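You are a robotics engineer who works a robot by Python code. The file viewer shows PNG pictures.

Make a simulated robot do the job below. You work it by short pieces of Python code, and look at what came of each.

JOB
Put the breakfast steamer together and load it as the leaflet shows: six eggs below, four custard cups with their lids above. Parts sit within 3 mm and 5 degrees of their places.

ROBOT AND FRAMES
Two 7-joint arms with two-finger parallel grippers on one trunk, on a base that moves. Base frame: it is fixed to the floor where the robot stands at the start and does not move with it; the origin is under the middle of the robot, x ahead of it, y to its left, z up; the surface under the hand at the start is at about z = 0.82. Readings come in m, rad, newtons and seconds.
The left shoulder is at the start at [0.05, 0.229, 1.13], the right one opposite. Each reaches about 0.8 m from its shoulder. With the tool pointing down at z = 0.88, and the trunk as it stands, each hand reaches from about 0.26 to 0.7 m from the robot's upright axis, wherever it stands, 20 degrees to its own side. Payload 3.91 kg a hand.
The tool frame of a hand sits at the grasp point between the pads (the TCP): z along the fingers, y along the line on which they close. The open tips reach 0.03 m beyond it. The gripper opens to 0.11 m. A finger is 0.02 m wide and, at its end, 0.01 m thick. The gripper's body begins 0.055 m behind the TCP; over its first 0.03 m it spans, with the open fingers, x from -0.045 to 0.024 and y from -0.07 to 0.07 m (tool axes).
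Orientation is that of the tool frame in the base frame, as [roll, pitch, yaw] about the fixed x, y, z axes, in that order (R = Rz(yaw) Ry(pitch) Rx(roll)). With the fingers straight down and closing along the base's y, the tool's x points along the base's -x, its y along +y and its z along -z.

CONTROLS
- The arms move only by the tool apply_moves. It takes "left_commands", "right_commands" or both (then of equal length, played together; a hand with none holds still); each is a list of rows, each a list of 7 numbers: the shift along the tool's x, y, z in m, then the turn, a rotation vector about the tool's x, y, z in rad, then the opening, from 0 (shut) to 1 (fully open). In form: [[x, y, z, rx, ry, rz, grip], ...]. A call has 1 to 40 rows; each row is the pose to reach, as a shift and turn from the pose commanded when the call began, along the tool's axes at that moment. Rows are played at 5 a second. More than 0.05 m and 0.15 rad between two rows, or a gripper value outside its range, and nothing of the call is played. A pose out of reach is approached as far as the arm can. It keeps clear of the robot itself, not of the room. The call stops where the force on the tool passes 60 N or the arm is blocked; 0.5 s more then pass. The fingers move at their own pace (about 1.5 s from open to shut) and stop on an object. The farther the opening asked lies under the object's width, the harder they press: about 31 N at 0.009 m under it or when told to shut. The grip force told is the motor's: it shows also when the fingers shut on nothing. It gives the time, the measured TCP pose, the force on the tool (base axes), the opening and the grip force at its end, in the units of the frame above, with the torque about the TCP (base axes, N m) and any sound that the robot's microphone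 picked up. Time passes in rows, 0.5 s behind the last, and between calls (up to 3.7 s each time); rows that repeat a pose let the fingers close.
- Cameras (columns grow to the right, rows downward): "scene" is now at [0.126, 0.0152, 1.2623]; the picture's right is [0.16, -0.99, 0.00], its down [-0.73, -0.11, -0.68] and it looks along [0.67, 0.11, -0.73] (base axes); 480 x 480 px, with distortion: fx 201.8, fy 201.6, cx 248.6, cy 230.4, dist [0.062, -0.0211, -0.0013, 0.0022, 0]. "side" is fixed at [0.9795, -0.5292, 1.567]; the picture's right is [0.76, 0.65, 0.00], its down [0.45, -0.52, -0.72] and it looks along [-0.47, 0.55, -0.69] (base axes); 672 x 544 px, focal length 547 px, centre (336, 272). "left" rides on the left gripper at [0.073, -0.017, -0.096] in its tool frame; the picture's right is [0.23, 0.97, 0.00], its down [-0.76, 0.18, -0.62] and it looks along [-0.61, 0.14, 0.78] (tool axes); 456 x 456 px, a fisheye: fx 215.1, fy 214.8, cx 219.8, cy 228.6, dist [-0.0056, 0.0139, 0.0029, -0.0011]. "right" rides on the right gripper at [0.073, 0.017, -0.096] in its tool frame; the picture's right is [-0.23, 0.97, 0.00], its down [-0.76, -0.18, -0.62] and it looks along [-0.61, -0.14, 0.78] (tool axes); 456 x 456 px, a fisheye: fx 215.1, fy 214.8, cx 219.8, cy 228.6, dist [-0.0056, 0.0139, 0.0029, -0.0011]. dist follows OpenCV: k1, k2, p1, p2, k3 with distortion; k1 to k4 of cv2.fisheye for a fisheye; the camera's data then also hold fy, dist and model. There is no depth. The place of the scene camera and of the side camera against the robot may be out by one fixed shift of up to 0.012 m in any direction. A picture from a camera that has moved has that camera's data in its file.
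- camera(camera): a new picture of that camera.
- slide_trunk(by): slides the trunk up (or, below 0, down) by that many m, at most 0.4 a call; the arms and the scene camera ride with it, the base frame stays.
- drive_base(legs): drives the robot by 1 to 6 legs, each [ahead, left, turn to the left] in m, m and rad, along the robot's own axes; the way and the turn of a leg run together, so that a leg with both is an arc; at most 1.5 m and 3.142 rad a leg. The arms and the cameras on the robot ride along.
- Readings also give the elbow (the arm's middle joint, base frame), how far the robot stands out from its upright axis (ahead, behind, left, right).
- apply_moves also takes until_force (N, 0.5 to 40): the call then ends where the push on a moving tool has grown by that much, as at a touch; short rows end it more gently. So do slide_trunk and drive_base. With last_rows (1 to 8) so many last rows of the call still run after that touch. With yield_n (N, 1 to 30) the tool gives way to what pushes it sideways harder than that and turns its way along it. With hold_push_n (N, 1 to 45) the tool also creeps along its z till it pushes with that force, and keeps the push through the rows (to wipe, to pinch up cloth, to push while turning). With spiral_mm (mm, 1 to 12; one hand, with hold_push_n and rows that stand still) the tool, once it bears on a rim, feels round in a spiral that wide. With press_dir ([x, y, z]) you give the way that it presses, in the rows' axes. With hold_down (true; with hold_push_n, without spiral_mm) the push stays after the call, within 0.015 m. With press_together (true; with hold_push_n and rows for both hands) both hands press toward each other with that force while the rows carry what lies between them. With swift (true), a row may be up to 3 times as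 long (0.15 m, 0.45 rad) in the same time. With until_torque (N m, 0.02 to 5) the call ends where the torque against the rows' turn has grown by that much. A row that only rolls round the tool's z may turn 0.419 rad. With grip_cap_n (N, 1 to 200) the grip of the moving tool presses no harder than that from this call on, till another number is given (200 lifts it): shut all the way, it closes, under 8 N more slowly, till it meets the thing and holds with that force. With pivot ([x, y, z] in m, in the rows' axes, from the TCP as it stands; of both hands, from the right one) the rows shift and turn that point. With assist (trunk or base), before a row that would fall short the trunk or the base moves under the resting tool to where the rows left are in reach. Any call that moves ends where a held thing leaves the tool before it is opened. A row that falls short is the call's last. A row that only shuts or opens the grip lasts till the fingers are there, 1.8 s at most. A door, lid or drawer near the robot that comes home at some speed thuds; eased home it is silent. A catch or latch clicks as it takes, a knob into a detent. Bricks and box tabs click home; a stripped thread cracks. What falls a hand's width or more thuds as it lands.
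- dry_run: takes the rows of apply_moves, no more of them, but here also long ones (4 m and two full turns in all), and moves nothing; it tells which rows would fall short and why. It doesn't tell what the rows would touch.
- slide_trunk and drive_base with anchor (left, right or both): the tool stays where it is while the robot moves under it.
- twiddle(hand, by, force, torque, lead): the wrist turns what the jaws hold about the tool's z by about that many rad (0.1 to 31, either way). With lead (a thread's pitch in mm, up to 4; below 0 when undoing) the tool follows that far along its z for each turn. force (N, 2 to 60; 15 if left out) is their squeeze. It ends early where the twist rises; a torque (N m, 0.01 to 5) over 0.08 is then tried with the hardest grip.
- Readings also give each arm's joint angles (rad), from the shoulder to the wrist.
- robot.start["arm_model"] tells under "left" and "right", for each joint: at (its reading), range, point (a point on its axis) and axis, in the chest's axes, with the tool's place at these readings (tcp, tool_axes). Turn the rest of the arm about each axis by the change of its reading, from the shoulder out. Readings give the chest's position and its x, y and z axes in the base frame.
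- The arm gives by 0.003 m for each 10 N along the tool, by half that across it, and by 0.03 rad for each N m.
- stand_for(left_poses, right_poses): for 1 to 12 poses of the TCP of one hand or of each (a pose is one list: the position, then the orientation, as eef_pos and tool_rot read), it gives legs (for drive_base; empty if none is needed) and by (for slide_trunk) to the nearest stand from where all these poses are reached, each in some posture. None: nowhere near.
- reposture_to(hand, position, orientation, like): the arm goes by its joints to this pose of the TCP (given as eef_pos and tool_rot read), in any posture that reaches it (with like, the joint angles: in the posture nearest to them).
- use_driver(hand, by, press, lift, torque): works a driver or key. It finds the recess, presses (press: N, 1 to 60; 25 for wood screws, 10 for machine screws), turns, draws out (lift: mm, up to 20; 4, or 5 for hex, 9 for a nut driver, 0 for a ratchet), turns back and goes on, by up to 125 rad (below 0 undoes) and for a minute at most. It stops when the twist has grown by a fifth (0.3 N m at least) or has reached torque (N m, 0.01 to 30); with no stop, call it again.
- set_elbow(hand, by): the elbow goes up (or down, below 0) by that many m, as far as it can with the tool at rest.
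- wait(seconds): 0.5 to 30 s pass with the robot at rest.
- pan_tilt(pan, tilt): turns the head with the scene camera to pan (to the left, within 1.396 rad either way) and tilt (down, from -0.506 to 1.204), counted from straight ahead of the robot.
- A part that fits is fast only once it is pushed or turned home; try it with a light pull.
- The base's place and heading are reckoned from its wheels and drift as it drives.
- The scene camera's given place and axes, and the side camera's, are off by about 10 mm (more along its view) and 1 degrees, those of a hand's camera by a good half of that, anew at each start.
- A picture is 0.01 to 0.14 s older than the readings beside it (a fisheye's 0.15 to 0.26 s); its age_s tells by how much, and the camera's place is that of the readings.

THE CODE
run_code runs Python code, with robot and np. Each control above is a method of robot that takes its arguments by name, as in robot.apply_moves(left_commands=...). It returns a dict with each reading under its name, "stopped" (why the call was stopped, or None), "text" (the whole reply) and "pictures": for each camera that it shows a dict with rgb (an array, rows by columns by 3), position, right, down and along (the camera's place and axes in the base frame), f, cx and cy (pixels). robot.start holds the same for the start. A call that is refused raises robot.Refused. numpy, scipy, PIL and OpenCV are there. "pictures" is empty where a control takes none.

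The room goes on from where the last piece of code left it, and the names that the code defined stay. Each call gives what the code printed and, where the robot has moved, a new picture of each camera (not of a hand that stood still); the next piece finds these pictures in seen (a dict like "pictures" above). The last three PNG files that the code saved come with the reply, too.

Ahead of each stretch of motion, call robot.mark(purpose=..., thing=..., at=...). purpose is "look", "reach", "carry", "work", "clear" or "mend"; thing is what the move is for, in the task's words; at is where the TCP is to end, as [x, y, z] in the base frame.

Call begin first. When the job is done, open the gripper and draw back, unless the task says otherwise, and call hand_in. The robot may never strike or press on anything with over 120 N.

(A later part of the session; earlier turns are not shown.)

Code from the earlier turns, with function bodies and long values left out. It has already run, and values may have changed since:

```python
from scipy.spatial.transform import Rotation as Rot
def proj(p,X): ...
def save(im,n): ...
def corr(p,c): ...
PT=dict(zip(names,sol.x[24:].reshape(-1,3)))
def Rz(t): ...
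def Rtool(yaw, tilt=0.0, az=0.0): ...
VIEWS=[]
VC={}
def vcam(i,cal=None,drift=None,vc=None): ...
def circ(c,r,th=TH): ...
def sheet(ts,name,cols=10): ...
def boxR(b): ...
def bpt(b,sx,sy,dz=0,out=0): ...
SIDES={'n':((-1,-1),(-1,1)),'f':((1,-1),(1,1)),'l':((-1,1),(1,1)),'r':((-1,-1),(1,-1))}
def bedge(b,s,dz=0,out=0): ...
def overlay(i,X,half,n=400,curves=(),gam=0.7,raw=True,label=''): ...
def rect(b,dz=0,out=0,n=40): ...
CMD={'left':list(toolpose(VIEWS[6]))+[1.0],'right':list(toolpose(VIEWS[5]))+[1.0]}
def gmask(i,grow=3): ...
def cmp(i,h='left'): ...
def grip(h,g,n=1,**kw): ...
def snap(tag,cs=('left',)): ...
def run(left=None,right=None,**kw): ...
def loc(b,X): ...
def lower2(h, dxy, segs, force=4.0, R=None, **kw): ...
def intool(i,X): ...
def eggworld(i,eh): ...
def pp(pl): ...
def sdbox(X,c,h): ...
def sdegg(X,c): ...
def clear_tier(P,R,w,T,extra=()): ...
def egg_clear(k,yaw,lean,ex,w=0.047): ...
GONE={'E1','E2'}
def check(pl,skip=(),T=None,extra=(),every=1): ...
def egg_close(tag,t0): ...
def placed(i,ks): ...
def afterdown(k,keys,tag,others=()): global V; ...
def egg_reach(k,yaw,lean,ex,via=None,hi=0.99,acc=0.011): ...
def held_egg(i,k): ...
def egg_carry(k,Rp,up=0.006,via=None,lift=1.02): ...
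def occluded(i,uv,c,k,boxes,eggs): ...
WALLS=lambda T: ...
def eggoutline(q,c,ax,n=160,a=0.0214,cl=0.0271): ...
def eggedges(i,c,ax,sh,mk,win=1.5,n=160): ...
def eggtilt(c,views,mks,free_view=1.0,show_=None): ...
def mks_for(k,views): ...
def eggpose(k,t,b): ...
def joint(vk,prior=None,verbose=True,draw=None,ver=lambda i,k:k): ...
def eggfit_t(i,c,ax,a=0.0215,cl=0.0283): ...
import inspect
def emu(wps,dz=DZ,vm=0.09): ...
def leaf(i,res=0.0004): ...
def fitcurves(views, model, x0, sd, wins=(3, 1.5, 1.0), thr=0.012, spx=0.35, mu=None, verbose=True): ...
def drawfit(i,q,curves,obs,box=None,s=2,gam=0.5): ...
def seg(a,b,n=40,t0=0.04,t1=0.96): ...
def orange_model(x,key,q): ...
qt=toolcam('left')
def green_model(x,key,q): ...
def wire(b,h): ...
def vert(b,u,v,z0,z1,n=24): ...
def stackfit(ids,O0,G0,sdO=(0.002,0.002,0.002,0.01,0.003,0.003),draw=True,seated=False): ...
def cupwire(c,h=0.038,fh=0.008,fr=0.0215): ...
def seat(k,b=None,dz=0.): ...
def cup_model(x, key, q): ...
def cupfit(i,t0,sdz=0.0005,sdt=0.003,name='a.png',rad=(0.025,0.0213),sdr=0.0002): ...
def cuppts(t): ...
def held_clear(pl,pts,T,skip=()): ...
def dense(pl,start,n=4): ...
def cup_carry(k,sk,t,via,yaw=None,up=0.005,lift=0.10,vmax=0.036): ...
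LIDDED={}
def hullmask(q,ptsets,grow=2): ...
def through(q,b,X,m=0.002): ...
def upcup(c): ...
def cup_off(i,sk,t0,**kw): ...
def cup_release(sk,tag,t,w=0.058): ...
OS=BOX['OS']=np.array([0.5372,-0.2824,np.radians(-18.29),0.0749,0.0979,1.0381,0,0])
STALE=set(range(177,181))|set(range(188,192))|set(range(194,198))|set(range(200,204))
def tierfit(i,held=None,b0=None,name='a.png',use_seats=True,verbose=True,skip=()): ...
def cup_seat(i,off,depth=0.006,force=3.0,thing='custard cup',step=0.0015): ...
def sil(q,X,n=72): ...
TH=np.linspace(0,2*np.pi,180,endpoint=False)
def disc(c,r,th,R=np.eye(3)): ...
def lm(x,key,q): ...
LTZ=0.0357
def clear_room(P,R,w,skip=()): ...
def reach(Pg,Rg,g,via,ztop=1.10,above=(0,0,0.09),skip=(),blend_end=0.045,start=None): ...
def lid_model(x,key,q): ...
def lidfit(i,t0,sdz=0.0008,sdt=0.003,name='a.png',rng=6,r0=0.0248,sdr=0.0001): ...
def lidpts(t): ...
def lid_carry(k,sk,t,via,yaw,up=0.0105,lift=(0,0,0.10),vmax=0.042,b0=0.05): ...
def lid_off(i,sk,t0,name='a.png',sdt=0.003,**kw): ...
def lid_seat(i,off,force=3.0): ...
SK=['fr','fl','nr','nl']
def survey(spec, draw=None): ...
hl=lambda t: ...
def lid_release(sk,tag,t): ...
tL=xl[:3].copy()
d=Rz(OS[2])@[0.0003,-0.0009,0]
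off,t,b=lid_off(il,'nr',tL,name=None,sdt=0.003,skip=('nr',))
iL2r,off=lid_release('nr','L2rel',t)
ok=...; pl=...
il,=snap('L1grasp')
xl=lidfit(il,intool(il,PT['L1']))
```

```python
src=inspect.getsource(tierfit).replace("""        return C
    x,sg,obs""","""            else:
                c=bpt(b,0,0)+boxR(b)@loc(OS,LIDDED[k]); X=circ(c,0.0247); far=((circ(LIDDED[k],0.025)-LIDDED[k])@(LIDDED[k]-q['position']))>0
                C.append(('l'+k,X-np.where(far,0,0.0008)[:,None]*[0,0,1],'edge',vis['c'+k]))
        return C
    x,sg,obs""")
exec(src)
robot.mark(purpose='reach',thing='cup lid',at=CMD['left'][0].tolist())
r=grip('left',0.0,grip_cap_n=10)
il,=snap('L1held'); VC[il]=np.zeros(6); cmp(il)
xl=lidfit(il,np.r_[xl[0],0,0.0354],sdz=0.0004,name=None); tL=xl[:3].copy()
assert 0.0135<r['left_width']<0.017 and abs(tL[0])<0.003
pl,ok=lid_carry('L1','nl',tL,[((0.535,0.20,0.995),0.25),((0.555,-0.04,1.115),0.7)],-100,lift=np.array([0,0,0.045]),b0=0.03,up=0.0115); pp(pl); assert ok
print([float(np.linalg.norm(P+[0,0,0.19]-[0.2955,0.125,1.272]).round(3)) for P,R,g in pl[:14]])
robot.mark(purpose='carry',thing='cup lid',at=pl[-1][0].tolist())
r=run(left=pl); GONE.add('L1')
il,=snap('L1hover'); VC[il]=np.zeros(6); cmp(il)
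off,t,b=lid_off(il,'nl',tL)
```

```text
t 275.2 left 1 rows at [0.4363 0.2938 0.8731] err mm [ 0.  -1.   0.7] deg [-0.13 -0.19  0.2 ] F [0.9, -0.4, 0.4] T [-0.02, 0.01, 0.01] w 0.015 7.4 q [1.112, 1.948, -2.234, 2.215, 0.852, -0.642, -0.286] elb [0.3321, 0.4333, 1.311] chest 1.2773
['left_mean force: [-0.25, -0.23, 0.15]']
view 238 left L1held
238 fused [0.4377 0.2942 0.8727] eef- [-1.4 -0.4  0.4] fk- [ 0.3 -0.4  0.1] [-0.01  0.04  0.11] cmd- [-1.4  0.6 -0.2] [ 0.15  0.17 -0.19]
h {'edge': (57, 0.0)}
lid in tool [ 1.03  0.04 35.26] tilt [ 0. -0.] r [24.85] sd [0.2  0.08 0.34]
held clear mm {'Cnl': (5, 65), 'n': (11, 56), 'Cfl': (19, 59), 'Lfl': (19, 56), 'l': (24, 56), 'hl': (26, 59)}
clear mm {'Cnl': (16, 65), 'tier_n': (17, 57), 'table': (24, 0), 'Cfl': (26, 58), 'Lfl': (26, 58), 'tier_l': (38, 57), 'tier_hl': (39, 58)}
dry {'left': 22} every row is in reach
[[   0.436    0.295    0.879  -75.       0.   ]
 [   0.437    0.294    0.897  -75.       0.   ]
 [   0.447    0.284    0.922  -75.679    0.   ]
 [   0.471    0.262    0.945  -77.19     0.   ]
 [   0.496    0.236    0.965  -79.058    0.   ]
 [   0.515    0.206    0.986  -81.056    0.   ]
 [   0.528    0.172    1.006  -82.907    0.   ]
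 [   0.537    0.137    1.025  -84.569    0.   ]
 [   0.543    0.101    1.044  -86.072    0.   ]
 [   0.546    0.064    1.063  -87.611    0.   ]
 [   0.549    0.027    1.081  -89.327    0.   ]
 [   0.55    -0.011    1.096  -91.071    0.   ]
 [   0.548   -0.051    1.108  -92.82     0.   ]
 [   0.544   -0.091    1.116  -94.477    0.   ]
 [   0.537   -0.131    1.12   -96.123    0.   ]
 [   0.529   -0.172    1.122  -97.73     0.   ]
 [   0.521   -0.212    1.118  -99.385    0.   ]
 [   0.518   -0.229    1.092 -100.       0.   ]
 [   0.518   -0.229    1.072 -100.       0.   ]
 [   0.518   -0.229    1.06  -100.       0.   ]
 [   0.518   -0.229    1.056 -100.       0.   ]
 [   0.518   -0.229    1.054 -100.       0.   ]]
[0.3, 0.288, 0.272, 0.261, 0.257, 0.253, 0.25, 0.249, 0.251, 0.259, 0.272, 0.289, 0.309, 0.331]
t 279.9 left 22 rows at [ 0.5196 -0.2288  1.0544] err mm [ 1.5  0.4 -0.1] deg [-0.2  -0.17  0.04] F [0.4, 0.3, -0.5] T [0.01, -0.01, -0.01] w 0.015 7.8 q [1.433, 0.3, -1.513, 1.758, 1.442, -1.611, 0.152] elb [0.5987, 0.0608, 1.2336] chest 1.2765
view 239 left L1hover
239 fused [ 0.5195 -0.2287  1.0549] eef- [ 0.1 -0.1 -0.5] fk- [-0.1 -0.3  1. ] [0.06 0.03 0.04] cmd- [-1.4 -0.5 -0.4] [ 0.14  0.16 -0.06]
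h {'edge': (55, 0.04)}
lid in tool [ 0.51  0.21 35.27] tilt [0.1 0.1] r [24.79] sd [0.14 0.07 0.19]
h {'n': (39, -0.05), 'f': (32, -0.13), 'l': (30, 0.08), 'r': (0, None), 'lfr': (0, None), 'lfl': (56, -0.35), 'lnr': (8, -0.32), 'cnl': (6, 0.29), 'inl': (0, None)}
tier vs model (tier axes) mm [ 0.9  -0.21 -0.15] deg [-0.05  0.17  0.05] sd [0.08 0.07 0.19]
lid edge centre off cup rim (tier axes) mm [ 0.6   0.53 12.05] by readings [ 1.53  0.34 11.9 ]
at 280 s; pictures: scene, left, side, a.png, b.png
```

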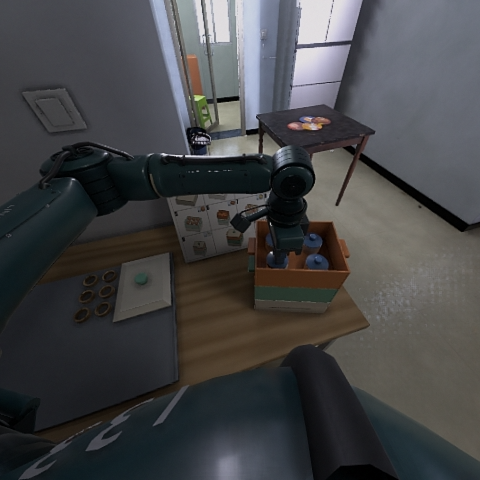

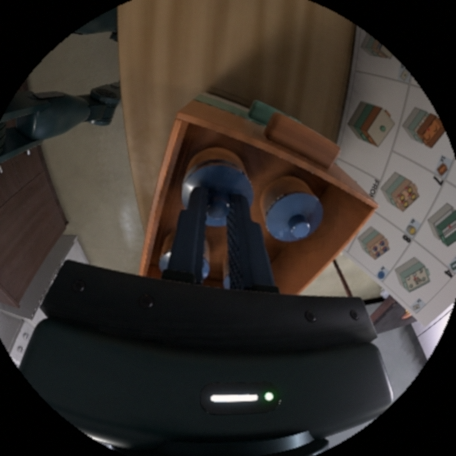

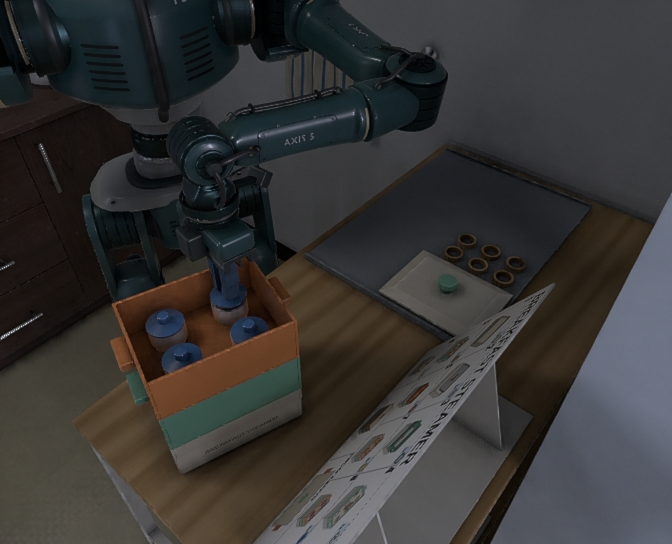

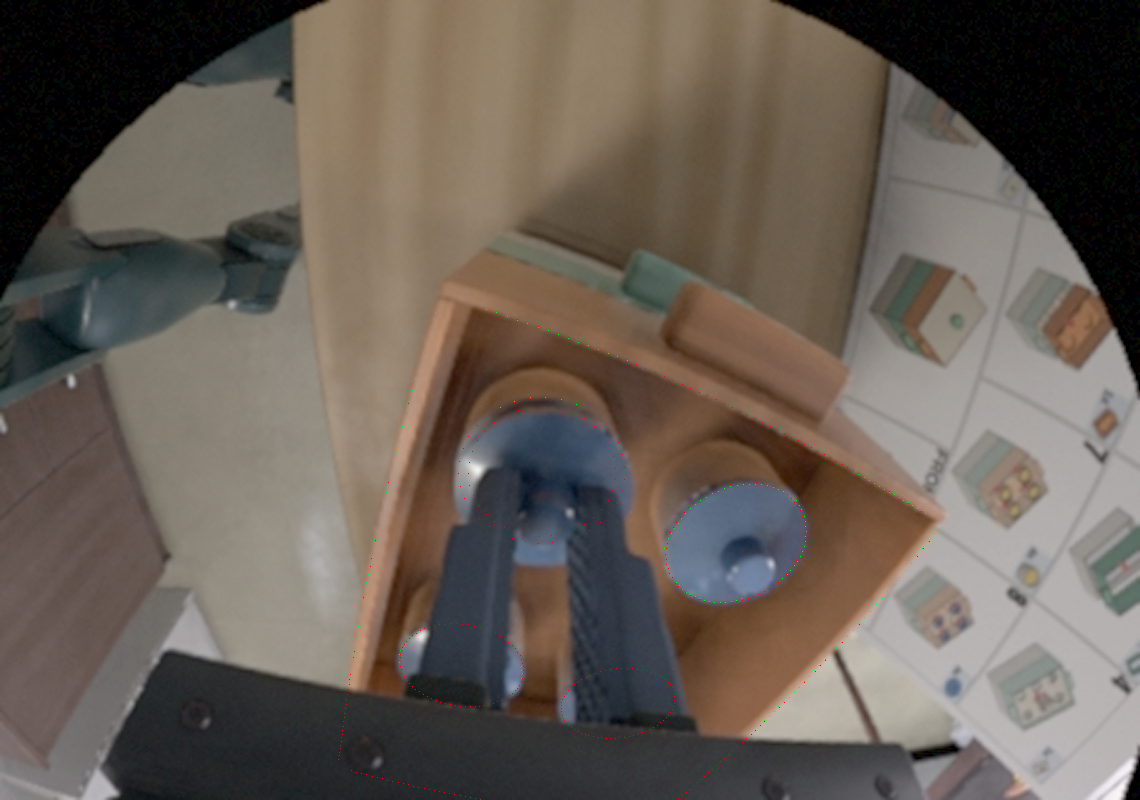

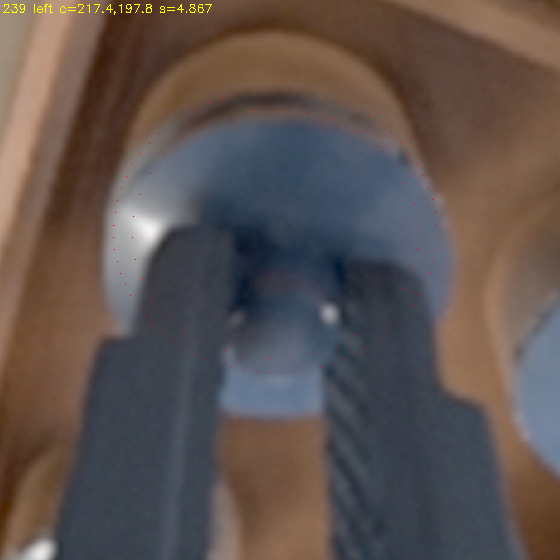

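```python
d=Rz(OS[2])@[-0.0004,-0.0008,0]
robot.mark(purpose='carry',thing='cup lid',at=(CMD['left'][0]+d-[0,0,0.0095]).tolist())
r=lower2('left',d[:2],[(0.003,0.0015),(0.014,0.0014)],force=3.0)
il,=snap('L1down'); VC[il]=np.zeros(6); cmp(il)
off,t,b=lid_off(il,'nl',tL,name=None,sdt=0.003,skip=('nl',))
```

```text
t 282.1 left 10 rows at [ 0.5182 -0.231   1.0459] err mm [ 0.7 -1.2  0. ] deg [-0.2  -0.17  0.04] F [-0.4, 0.6, 0.5] T [0.03, 0.01, 0.03] w 0.015 7.6 q [1.419, 0.297, -1.522, 1.752, 1.426, -1.599, 0.152] elb [0.596, 0.0612, 1.2301] chest 1.2765
STOPPED stopped in row 8 (left hand): the force on the tool changed by as much as was asked; the commanded pose now lies on the row's line, as far along as the tool got
view 240 left L1down
240 fused [ 0.5189 -0.2302  1.0463] eef- [-0.7 -0.8 -0.4] fk- [0.3 0.1 1.6] [0.01 0.05 0.13] cmd- [-1.4  0.4 -0.4] [ 0.16  0.17 -0.1 ]
h {'edge': (56, 0.01)}
lid in tool [ 0.89  0.01 35.24] tilt [0.  0.1] r [24.84] sd [0.13 0.08 0.19]
h {'n': (36, -0.01), 'f': (29, -0.02), 'l': (30, -0.0), 'r': (0, None), 'lfr': (0, None), 'lfl': (64, -0.23), 'lnr': (6, -0.68)}
tier vs model (tier axes) mm [ 1.4  -0.81  0.42] deg [-0.03  0.1   0.08] sd [0.08 0.07 0.18]
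lid edge centre off cup rim (tier axes) mm [-0.25 -0.15  2.96] by readings [ 1.17 -0.95  3.37]
at 282 s; pictures: scene, left, side, b.png
```

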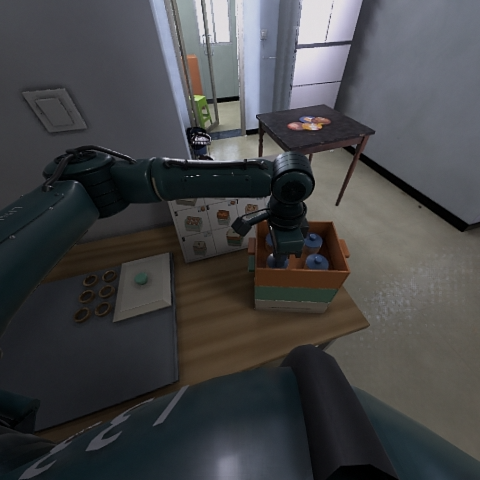

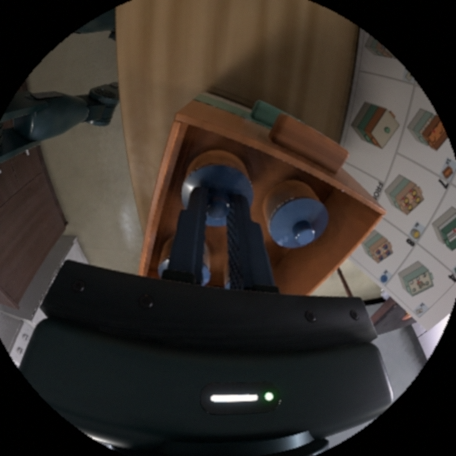

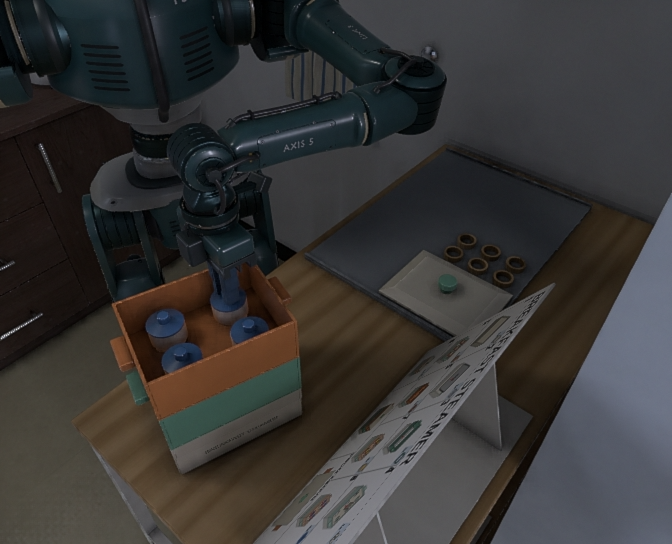

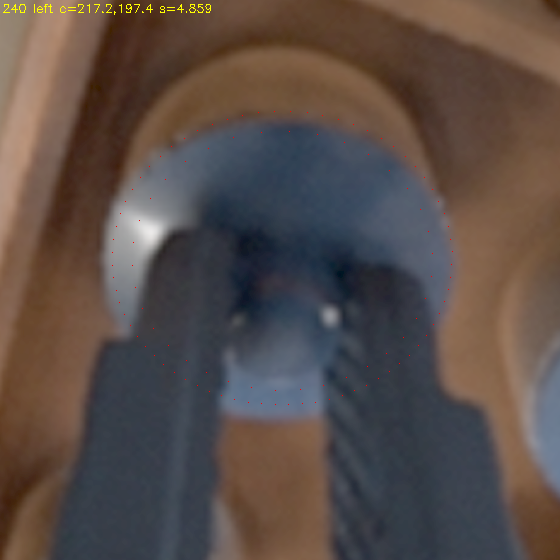

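```python
iL1r,off=lid_release('nl','L1rel',t)
cand=[]
KG=PT['KG']
for i,v in enumerate(VIEWS):
    if v['cam']!='left' or i in STALE: continue
    q=vcam(i); gm=gmask(i,3); uv=proj(q,circ(KG,0.016)); d=KG-q['position']; D=np.linalg.norm(d)
    if np.isfinite(uv).all() and (np.hypot(*(uv-[219.8,228.6]).T)<228).all() and (uv>2).all() and (uv<454).all() and gm(uv).all() and D<0.42: cand.append((round(float(D),3),round(float(np.degrees(np.arcsin(-d[2]/D)))),i,v['tag']))
cand.sort(); print(cand)
iD,=snap('prelid',('side',))
sheet([overlay(i,KG-[0,0,0.008],0.04,330,[circ(KG,0.0145)[::2]],gam=0.5,raw=False,label=' %d'%e) for d,e,i,tg in cand[:22:2]]+[overlay(iD,KG-[0,0,0.008],0.04,330,[circ(KG,0.0145)[::2]],gam=0.5,raw=False)],'a.png',4)
```

```text
t 282.6 left 1 rows at [ 0.5181 -0.231   1.0459] err mm [ 0.6 -1.2  0. ] deg [-0.2  -0.17  0.04] F [-0.2, 0.7, 0.5] T [0.0, -0.01, -0.02] w 0.0302 0.0 q [1.419, 0.297, -1.522, 1.752, 1.426, -1.599, 0.152] elb [0.596, 0.0612, 1.2301] chest 1.2765
['left_mean force: [0.11, 0.24, 0.21]']
view 241 left L1rel
h {'edge': (53, 0.0)}
lid in tool [ 0.94 -0.26 35.19] tilt [-0.  0.] r [24.85] sd [0.12 0.11 0.19]
tier vs model (tier axes) mm [ 1.36 -0.76  1.22] deg [-0.03 -0.15  0.31] sd [0.09 0.07 0.16]
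lid edge centre off cup rim (tier axes) mm [-0.52 -0.21  2.2 ] by readings [ 0.86 -0.95  3.41]
[(0.227, 24, 58, 'E2held'), (0.228, 24, 56, 'E2grasp'), (0.364, 51, 6, 'drive')]
view 242 side prelid
at 283 s; pictures: scene, left, side, b.png, a.png
```

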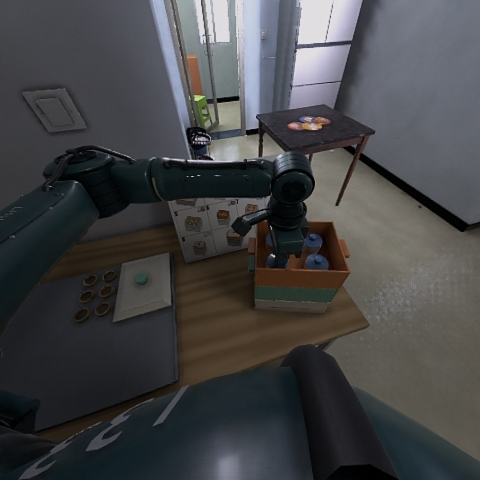

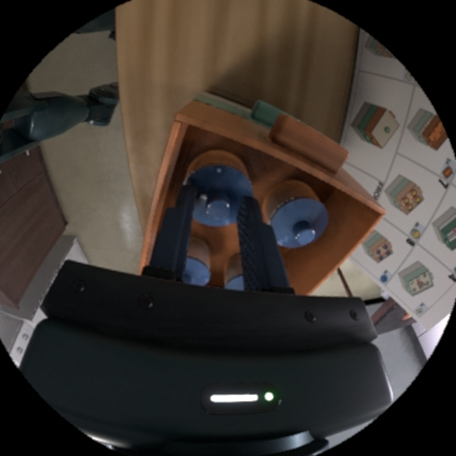

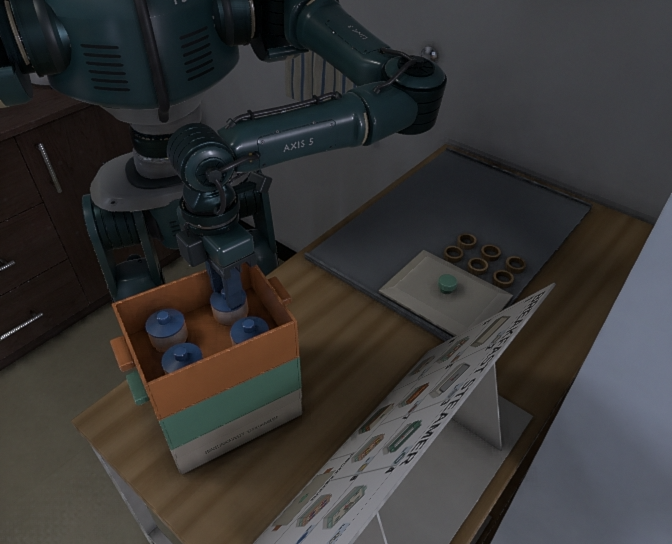

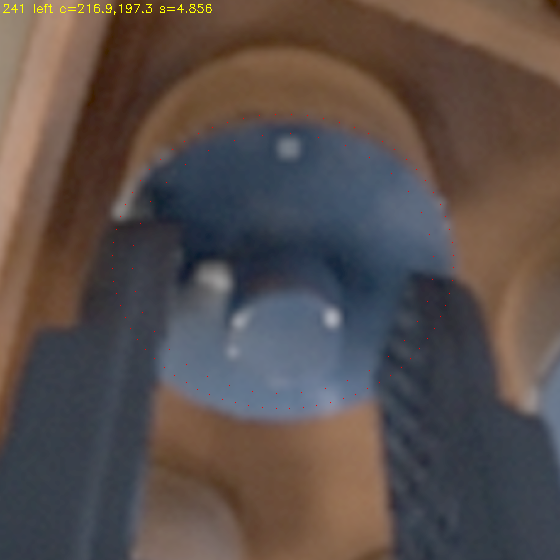

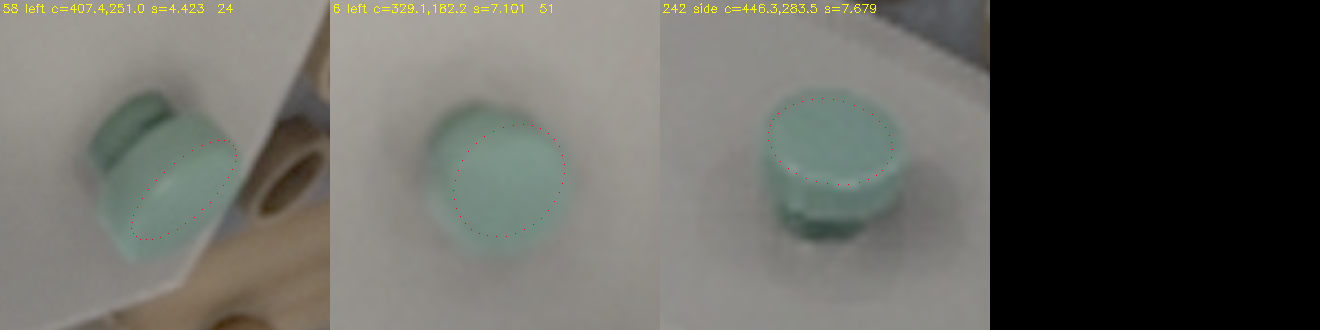

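```python
LB=np.array([0.6657,0.1378,np.radians(0.6),0.098,0.075,0.839,0,0])
def lidwire(b,inset=0.016,h=0.008,kz=(0.017,0.030),kr=0.017,sr=0.011):
    c=bpt(b,0,0); R=boxR(b); T=lambda P:P@R.T+c
    return [rect(b,n=80),rect(b,h,-inset,n=50),T(circ([0,0,h],sr))[::2],T(circ([0,0,kz[0]],kr))[::2],T(circ([0,0,kz[1]],kr))[::2]]
ims=[overlay(i,bpt(LB,0,0,0.01),hh,660,lidwire(LB),gam=0.5,raw=False) for i,hh in ((58,0.13),(242,0.13))]
save(np.hstack(ims),'a.png')
ims=[overlay(i,X,hh,660,lidwire(LB),gam=0.5,raw=False) for i,X,hh in ((213,bpt(LB,0.8,0.1),0.11),(182,bpt(LB,-0.9,0),0.1))]
save(np.hstack(ims),'b.png')
ims=[overlay(i,bpt(LB,0,0,0.01),hh,660,lidwire(LB),gam=0.5,raw=False) for i,hh in ((6,0.13),(230,0.13))]
save(np.hstack(ims),'c.png')
```

```text
at 283 s; pictures: a.png, b.png, c.png
```

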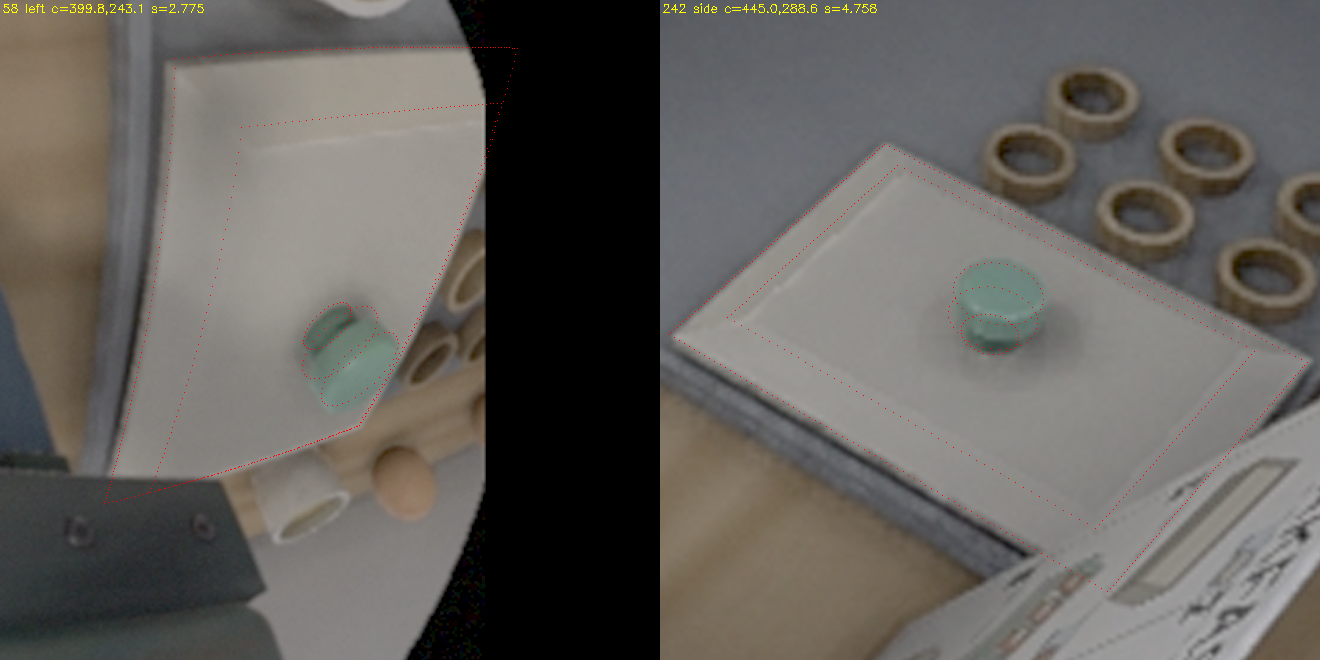

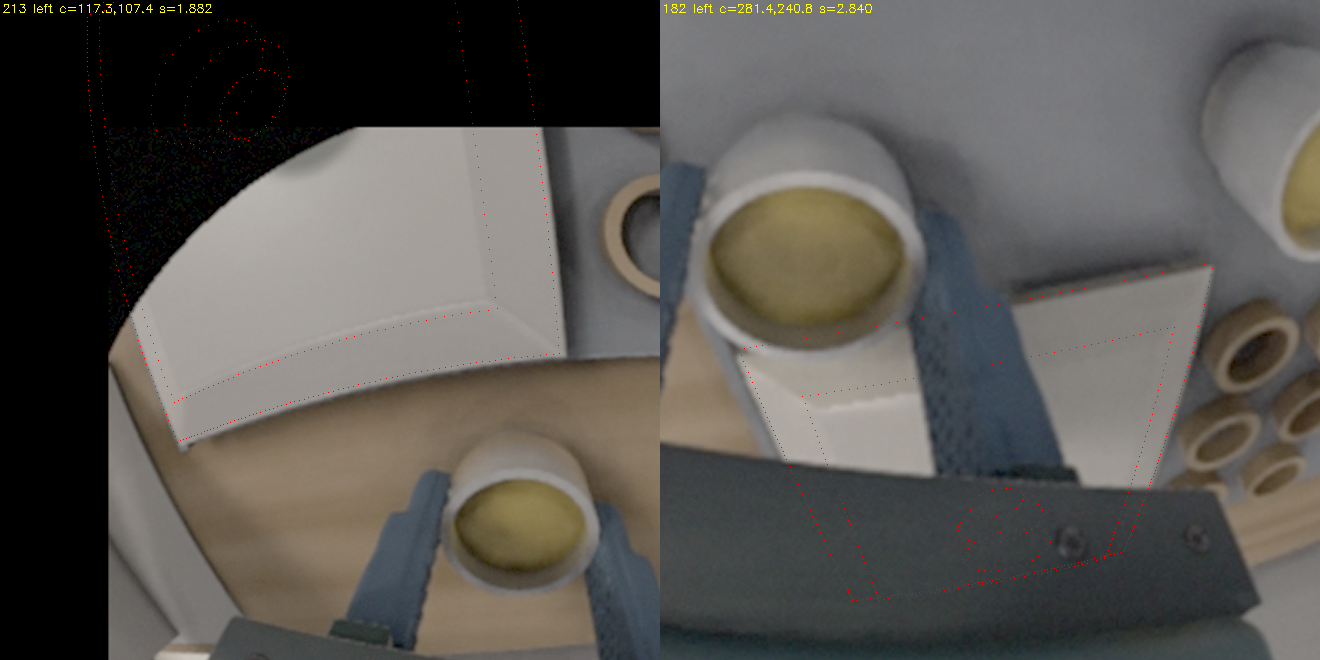

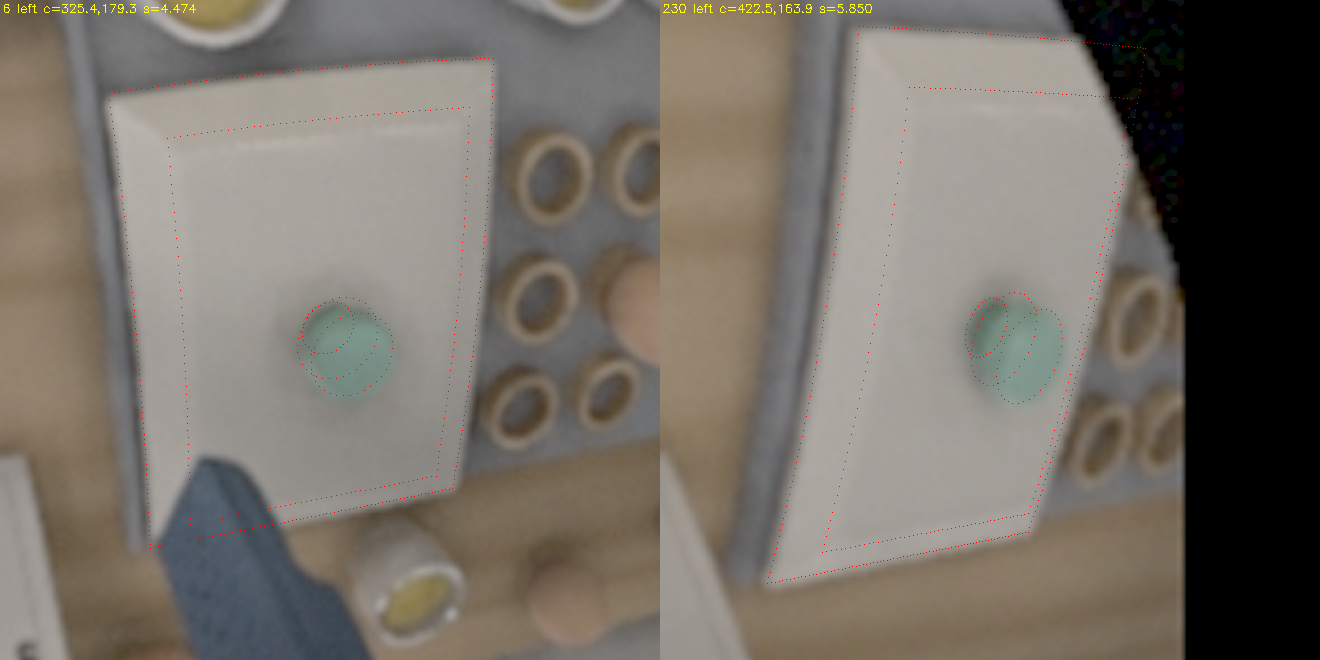

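```python
iS,=snap('prelid',('scene',))
vl=[58,242,213,182,6,230,iS,216,209]; q0={i:vcam(i) for i in vl}
for i in vl: VC.setdefault(i,np.zeros(6))
def headpts(c,kt,kr,kb,R=np.eye(3)): return np.vstack([circ([0,0,kt],kr-0.0015,TH),circ([0,0,kt-0.0015],kr,TH),circ([0,0,kb+0.001],kr,TH),circ([0,0,kb],kr-0.001,TH)])@R.T+c
def occ_mask(i):
    q=q0[i]; gm=gmask(i,3); sets=[]
    if i in (182,213): sets.append(np.array([eggworld(i,p) for p in cuppts(np.array([0,0,0.009]))[::3]]))
    if i==242: sets.append(np.array([[0.7235,0.0162,0.82],[0.8657,0.0163,1.082],[0.875,-0.41,1.082],[0.733,-0.41,0.82]]))
    hm=hullmask(q,sets,3); return (lambda uv:gm(uv)&hm(uv)) if gm else hm
def bl_model(x,i,q):
    b=np.r_[x[:6],0,0]; c=bpt(b,0,0); C=[]; cl=loc(b,q0[i]['position'])
    for s,ok in (('n',1),('f',1),('l',1),('r',1)): C.append((s,seg(*bedge(b,s),40),'edge'))
    if i in (58,242,6,230,iS,216,209): C.append(('k',sil(q,headpts(c,*x[6:9]),40),'edge'))
    return C
x0=np.r_[0.6655,0.1385,np.radians(0.6),0.098,0.075,0.8395,0.0305,0.0165,0.018,np.zeros(6*len(vl))]
x,sg,obs=fitcurves({i:(i,(lambda x,n=n,i=i:corr(q0[i],x[9+6*n:15+6*n])),occ_mask(i)) for n,i in enumerate(vl)},bl_model,x0,np.r_[0.002,0.002,0.02,0.001,0.001,0.002,0.002,0.001,0.003,np.tile([0.0007]*3+[0.0012]*3,len(vl))],wins=(3,1.5,1.0),thr=0.008)
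print(x[:9],np.degrees(x[2]),(sg[:9]*1e3).round(2))
LB=np.r_[x[:6],0,0]; KN=x[6:9].copy()
ims=[overlay(i,bpt(LB,0,0,0.02),0.035,440,lidwire(LB,0.02,0.009,(KN[2],KN[0]),KN[1],0.011),gam=0.5,raw=False) for i in (58,242,230)]
save(np.hstack(ims),'a.png')
```

```text
view 243 scene prelid
58 {'n': (25, 0.01), 'f': (26, 0.1), 'l': (26, 0.03), 'r': (23, -0.06), 'k': (38, -0.03)}
242 {'n': (40, -0.05), 'f': (12, 0.3), 'l': (40, -0.0), 'r': (29, 0.01), 'k': (38, -0.0)}
213 {'n': (0, None), 'f': (40, -0.0), 'l': (13, -0.05), 'r': (8, -0.03)}
182 {'n': (16, 0.01), 'f': (0, None), 'l': (25, 0.01), 'r': (7, -0.03)}
6 {'n': (40, 0.03), 'f': (21, -0.05), 'l': (40, -0.01), 'r': (35, 0.0), 'k': (38, -0.11)}
230 {'n': (13, 0.02), 'f': (40, -0.0), 'l': (19, -0.01), 'r': (40, 0.01), 'k': (39, 0.01)}
243 {'n': (40, 0.04), 'f': (40, -0.01), 'l': (40, 0.14), 'r': (40, -0.16), 'k': (29, -0.19)}
216 {'n': (18, -0.0), 'f': (40, 0.0), 'l': (25, -0.03), 'r': (40, 0.05), 'k': (31, 0.15)}
209 {'n': (40, 0.05), 'f': (40, -0.05), 'l': (40, -0.02), 'r': (40, 0.08), 'k': (40, 0.04)}
[0.6674 0.1382 0.0176 0.098  0.0753 0.8393 0.0332 0.0167 0.0204] 1.0063465522523765 [0.32 0.35 0.83 0.12 0.1  0.38 0.23 0.16 0.2 ]
at 283 s; pictures: a.png
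```

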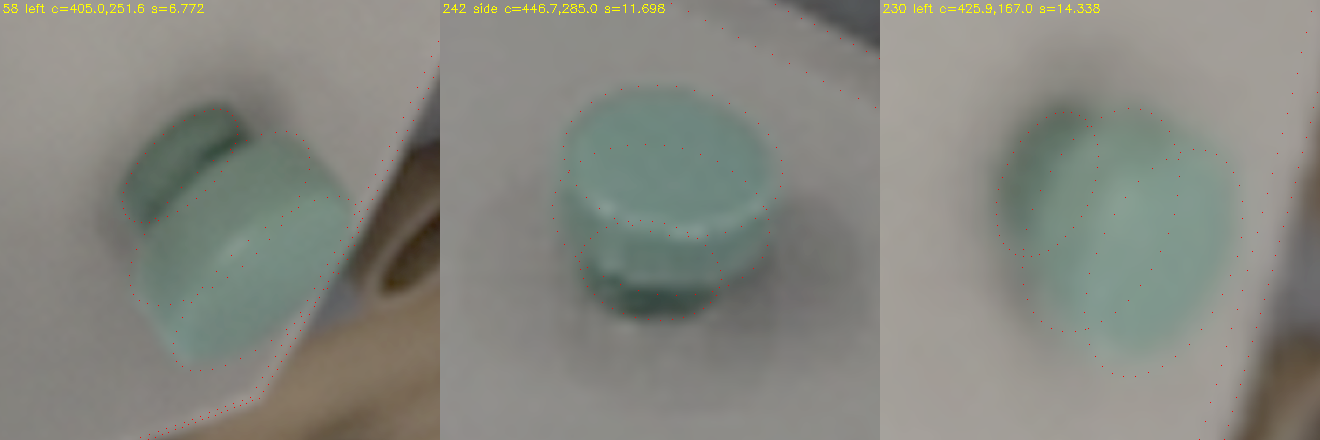

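```python
Pg=np.array([0.6672,0.1382,0.8835]); Rg=Rtool(-89)
pl,ok=reach(Pg,Rg,0.46,[((0.60,-0.02,1.085),0.55)],ztop=1.095,above=np.array([0,0,0.09]),skip=('lid',)); pp(pl); assert ok
robot.mark(purpose='reach',thing='steamer lid',at=Pg.tolist())
r=run(left=pl)
il,=snap('lidgrasp'); VC[il]=np.zeros(6); cmp(il); print(intool(il,bpt(LB,0,0))*1e3)
def big_model(x,key,q):
    t=x[:3]; R=RL0@Rot.from_rotvec(x[3:6]).as_matrix(); hx,hy=x[6:8]; T=lambda P:P@R.T+t
    C=[(s,T(seg((a[0]*hx,a[1]*hy,0),(b[0]*hx,b[1]*hy,0),60)),'edge') for s,(a,b) in SIDES.items()]
    C.append(('k',sil(q,headpts(t,KN[0],KN[1],KN[2],R),40),'edge')); return C
RL0=Rtool(-90).T
def bigfit(i,x0,sdt=0.004,sdz=0.0008,name='a.png'):
    x,sg,obs=fitcurves({'h':(i,lambda x:qt,gmask(i,3))},big_model,x0,[0.002,0.002,sdz,sdt,sdt,0.02,0.0001,0.0001],wins=(3,2,1.2,1.0),thr=0.008)
    print('big lid in tool',(x[:3]*1e3).round(2),'deg',np.degrees(x[3:6]).round(2),(x[6:]*1e3).round(2),'sd',(sg[:6]*1e3).round(2))
    if name: save(drawfit(i,qt,big_model(x,'h',qt),obs['h'],(0,0,456,320),2.5,0.6),name)
    return x
xb=bigfit(il,np.r_[intool(il,bpt(LB,0,0)),0,0,0,0.098,0.0752])
```

```text
clear mm {'Lnl': (6, 0), 'Cnl': (10, 0), 'tier_n': (10, 0), 'Cfl': (19, 0), 'Lfl': (20, 3), 'tier_l': (32, 12), 'table': (33, 53)}
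dry {'left': 18} every row is in reach
[[   0.517   -0.23     1.053 -100.       0.27 ]
 [   0.517   -0.23     1.073 -100.       0.27 ]
 [   0.523   -0.215    1.099  -99.635    0.276]
 [   0.539   -0.176    1.101  -98.444    0.297]
 [   0.554   -0.136    1.097  -97.295    0.317]
 [   0.57    -0.096    1.093  -96.138    0.337]
 [   0.586   -0.057    1.084  -94.959    0.357]
 [   0.601   -0.019    1.072  -93.792    0.377]
 [   0.616    0.018    1.055  -92.728    0.396]
 [   0.631    0.052    1.034  -91.683    0.414]
 [   0.645    0.086    1.011  -90.645    0.432]
 [   0.658    0.116    0.983  -89.677    0.448]
 [   0.666    0.136    0.948  -89.       0.46 ]
 [   0.667    0.138    0.918  -89.       0.46 ]
 [   0.667    0.138    0.899  -89.       0.46 ]
 [   0.667    0.138    0.889  -89.       0.46 ]
 [   0.667    0.138    0.884  -89.       0.46 ]
 [   0.667    0.138    0.884  -89.       0.46 ]]
t 286.5 left 18 rows at [0.6673 0.1381 0.8839] err mm [ 0.1 -0.1  0.4] deg [ 0.23 -0.2   0.1 ] F [-0.3, 1.1, 0.2] T [0.02, 0.0, -0.01] w 0.0511 0.1 q [1.049, 1.264, -1.604, 1.733, 1.304, -1.08, -0.569] elb [0.5067, 0.3449, 1.2194] chest 1.2764
view 244 left lidgrasp
244 fused [0.6679 0.138  0.8839] eef- [-0.6  0.1 -0. ] fk- [ 0.  -0.2 -0.7] [-0.01  0.07  0.01] cmd- [-0.7  0.2 -0.4] [-0.17  0.14 -0.02]
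[ 0.0439 -0.6213 44.6581]
h {'n': (60, -0.05), 'f': (49, 0.0), 'l': (60, 0.0), 'r': (30, 0.0), 'k': (38, -0.03)}
big lid in tool [-0.78 -0.85 44.5 ] deg [-0.13 -0.14  0.11] [98.17 74.99] sd [0.08 0.06 0.12 1.17 0.92 0.55]
at 287 s; pictures: scene, left, side, a.png
```

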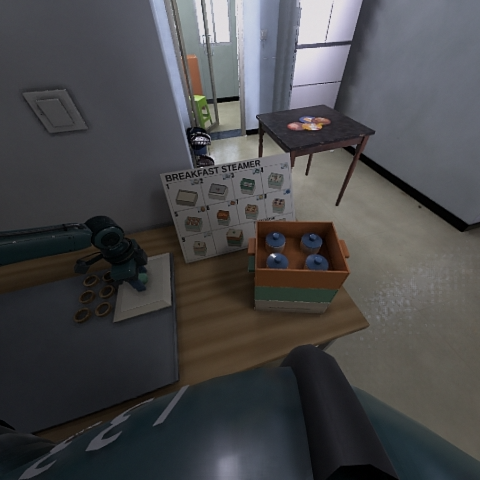

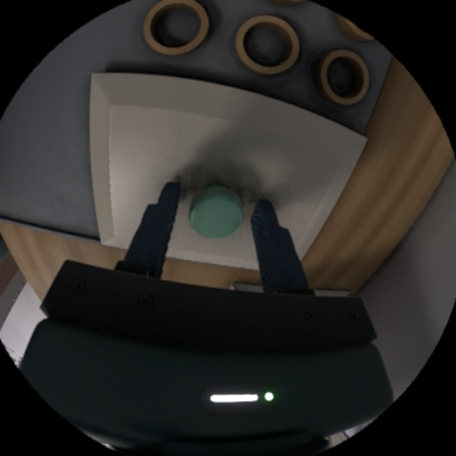

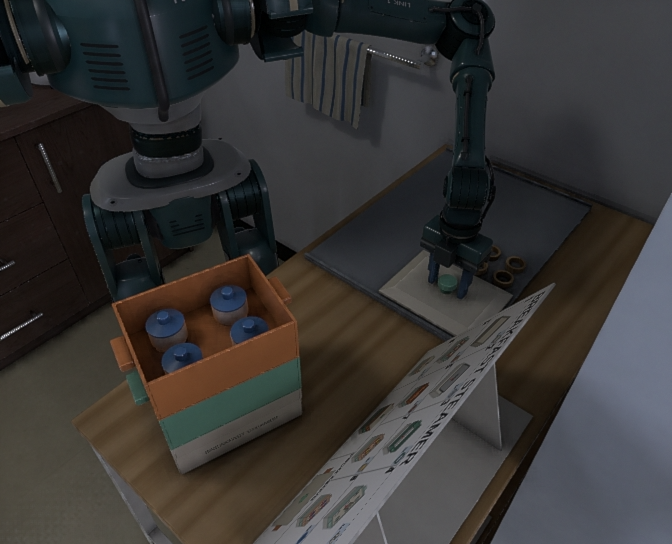

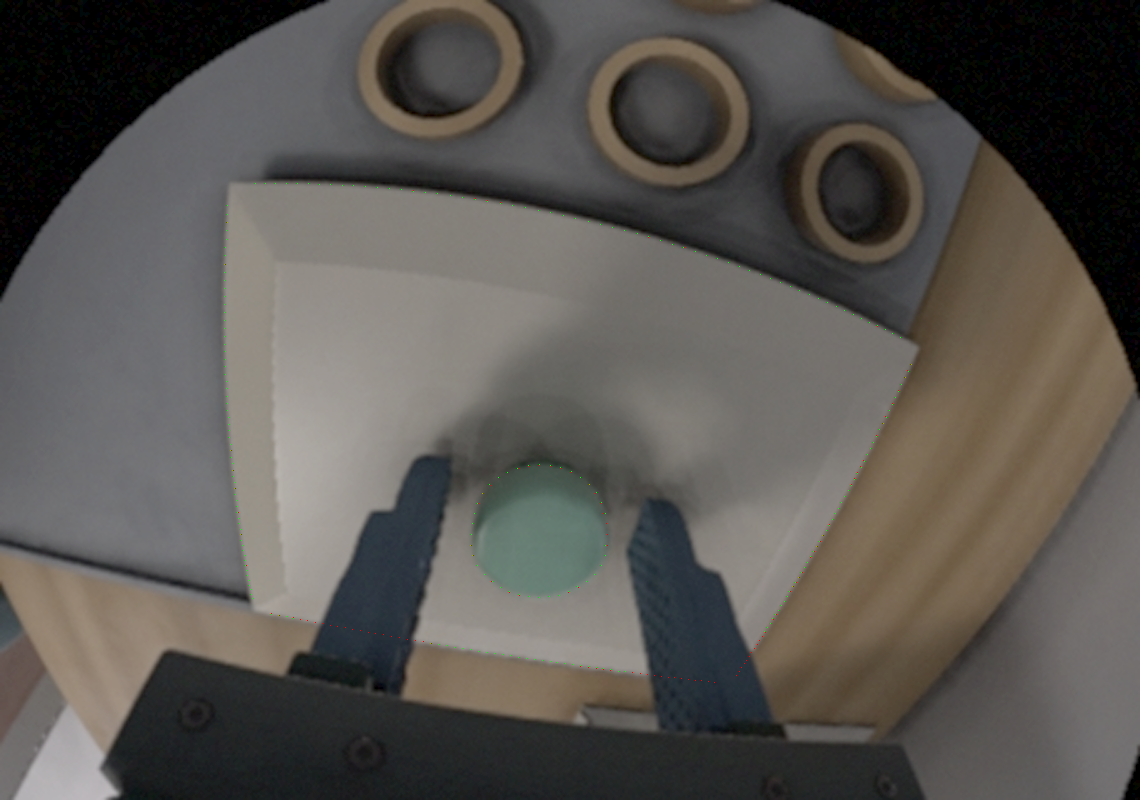

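```python
iLg=il
iS,iD,iR=snap('check4',('scene','side','right'))
cur=[circ(LIDDED[k],0.0248)[::2] for k in SK]+[circ(LIDDED[k]+[0,0,0.0135],0.0075)[::4] for k in SK]
save(np.hstack([overlay(i,bpt(OS,0,0,-0.025),0.1,660,cur,gam=0.55,raw=False) for i in (iD,iS)]),'b.png')
save(np.hstack([overlay(i,bpt(OS,0,0,-0.025),0.1,660,[],gam=0.55,raw=False) for i in (iD,iR)]),'c.png')
SPEC2={216:([],SK,[],None),221:([],['fl','nr','nl'],['fr'],None),230:([],['nr','nl'],['fr','fl'],None),236:([],['nl'],['fr','fl','nr'],None),233:([],['nl'],['fr','fl'],hl([0,0,0.035])),241:([],[],['fl','nl'],None),193:(['fl','nr','nl'],['fr'],[],None)}
CP,LP=survey(SPEC2)
```

```text
view 245 scene check4
view 246 side check4
view 247 right check4
fr cup off seat [-0.24  0.63] sd [0.11 0.08] | lid off seat [-0.56  0.7 ] above rim 3.45 sd [0.14 0.12 0.2 ]
fl cup off seat [-0.54  0.34] sd [0.1  0.11] | lid off seat [-0.31  0.37] above rim 4.21 sd [0.2  0.1  0.27]
nr cup off seat [-0.15  0.85] sd [0.06 0.07] | lid off seat [-1.18  2.97] above rim 6.4 sd [0.24 0.26 0.48]
nl cup off seat [-0.12 -0.41] sd [0.06 0.08] | lid off seat [-0.44 -0.05] above rim 4.7 sd [0.16 0.22 0.44]
rim height 31.51 shape [-0.53 -0.32  0.12  0.2   0.05 -0.36  0.03  0.16 -0.78]
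at 287 s; pictures: b.png, c.png
```

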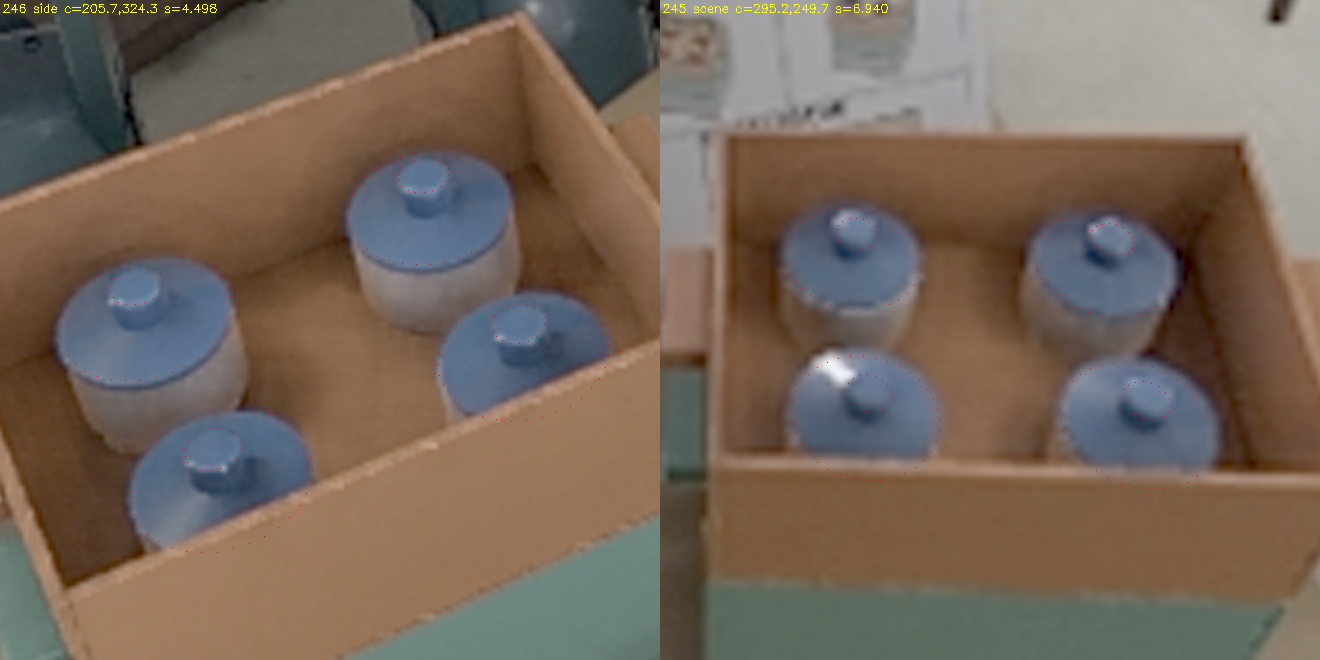

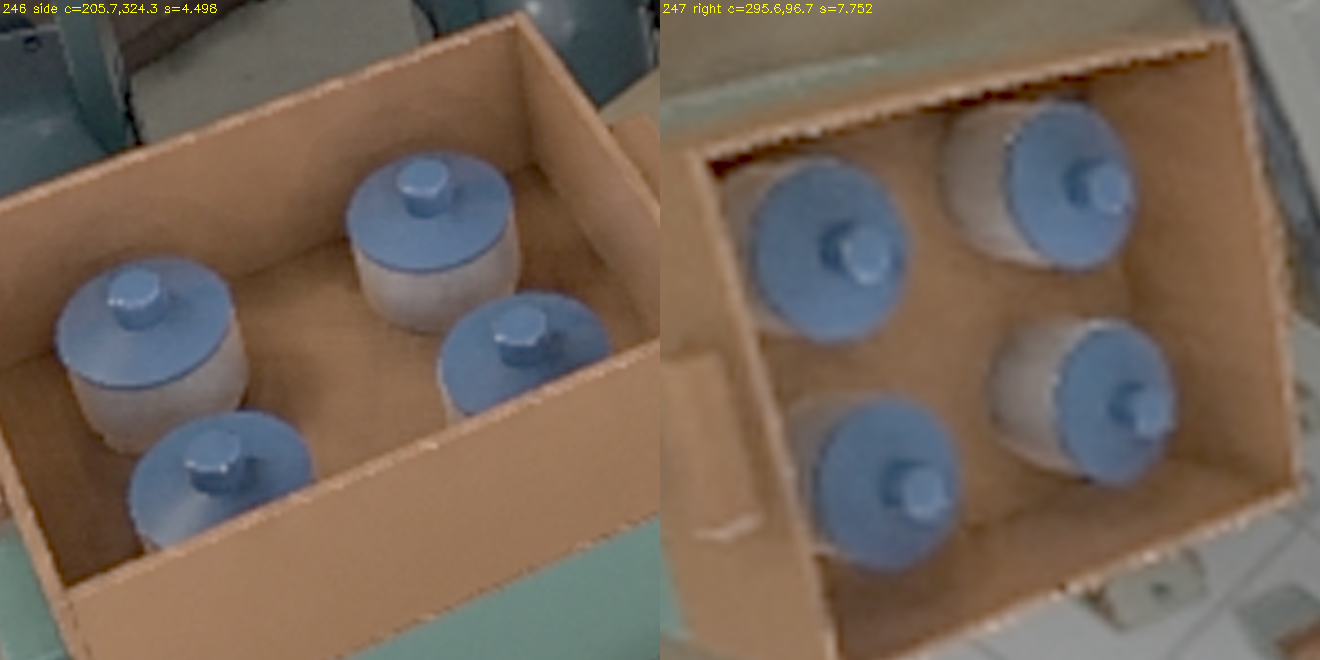

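```python
src=inspect.getsource(survey).replace("q=q0[i]; gm=gmask(i,3);","q=q0[i]; gm=gmask(i,3) or (lambda uv:np.ones(len(uv),bool));").replace("def survey(","def survey2(")
exec(src)
SPEC3=dict(SPEC2); del SPEC3[193]
for i in (iS,iD,iR): SPEC3[i]=([],[],SK,None)
CP,LP=survey2(SPEC3)
```

```text
fr cup off seat [-0.42  0.77] sd [0.12 0.11] | lid off seat [-0.61  0.68] above rim 3.44 sd [0.09 0.09 0.13]
fl cup off seat [-0.68  0.28] sd [0.11 0.1 ] | lid off seat [0.09 0.43] above rim 3.49 sd [0.11 0.09 0.15]
nr cup off seat [-0.19  0.9 ] sd [0.07 0.08] | lid off seat [-0.01  1.2 ] above rim 3.54 sd [0.13 0.12 0.17]
nl cup off seat [-0.17 -0.48] sd [0.06 0.08] | lid off seat [-0.14 -0.39] above rim 3.37 sd [0.12 0.12 0.19]
rim height 31.67 shape [-0.5  -0.33  0.34  0.17  0.02 -0.28  0.   -0.   -0.  ]
at 287 s; pictures: none, as the robot has not moved
```

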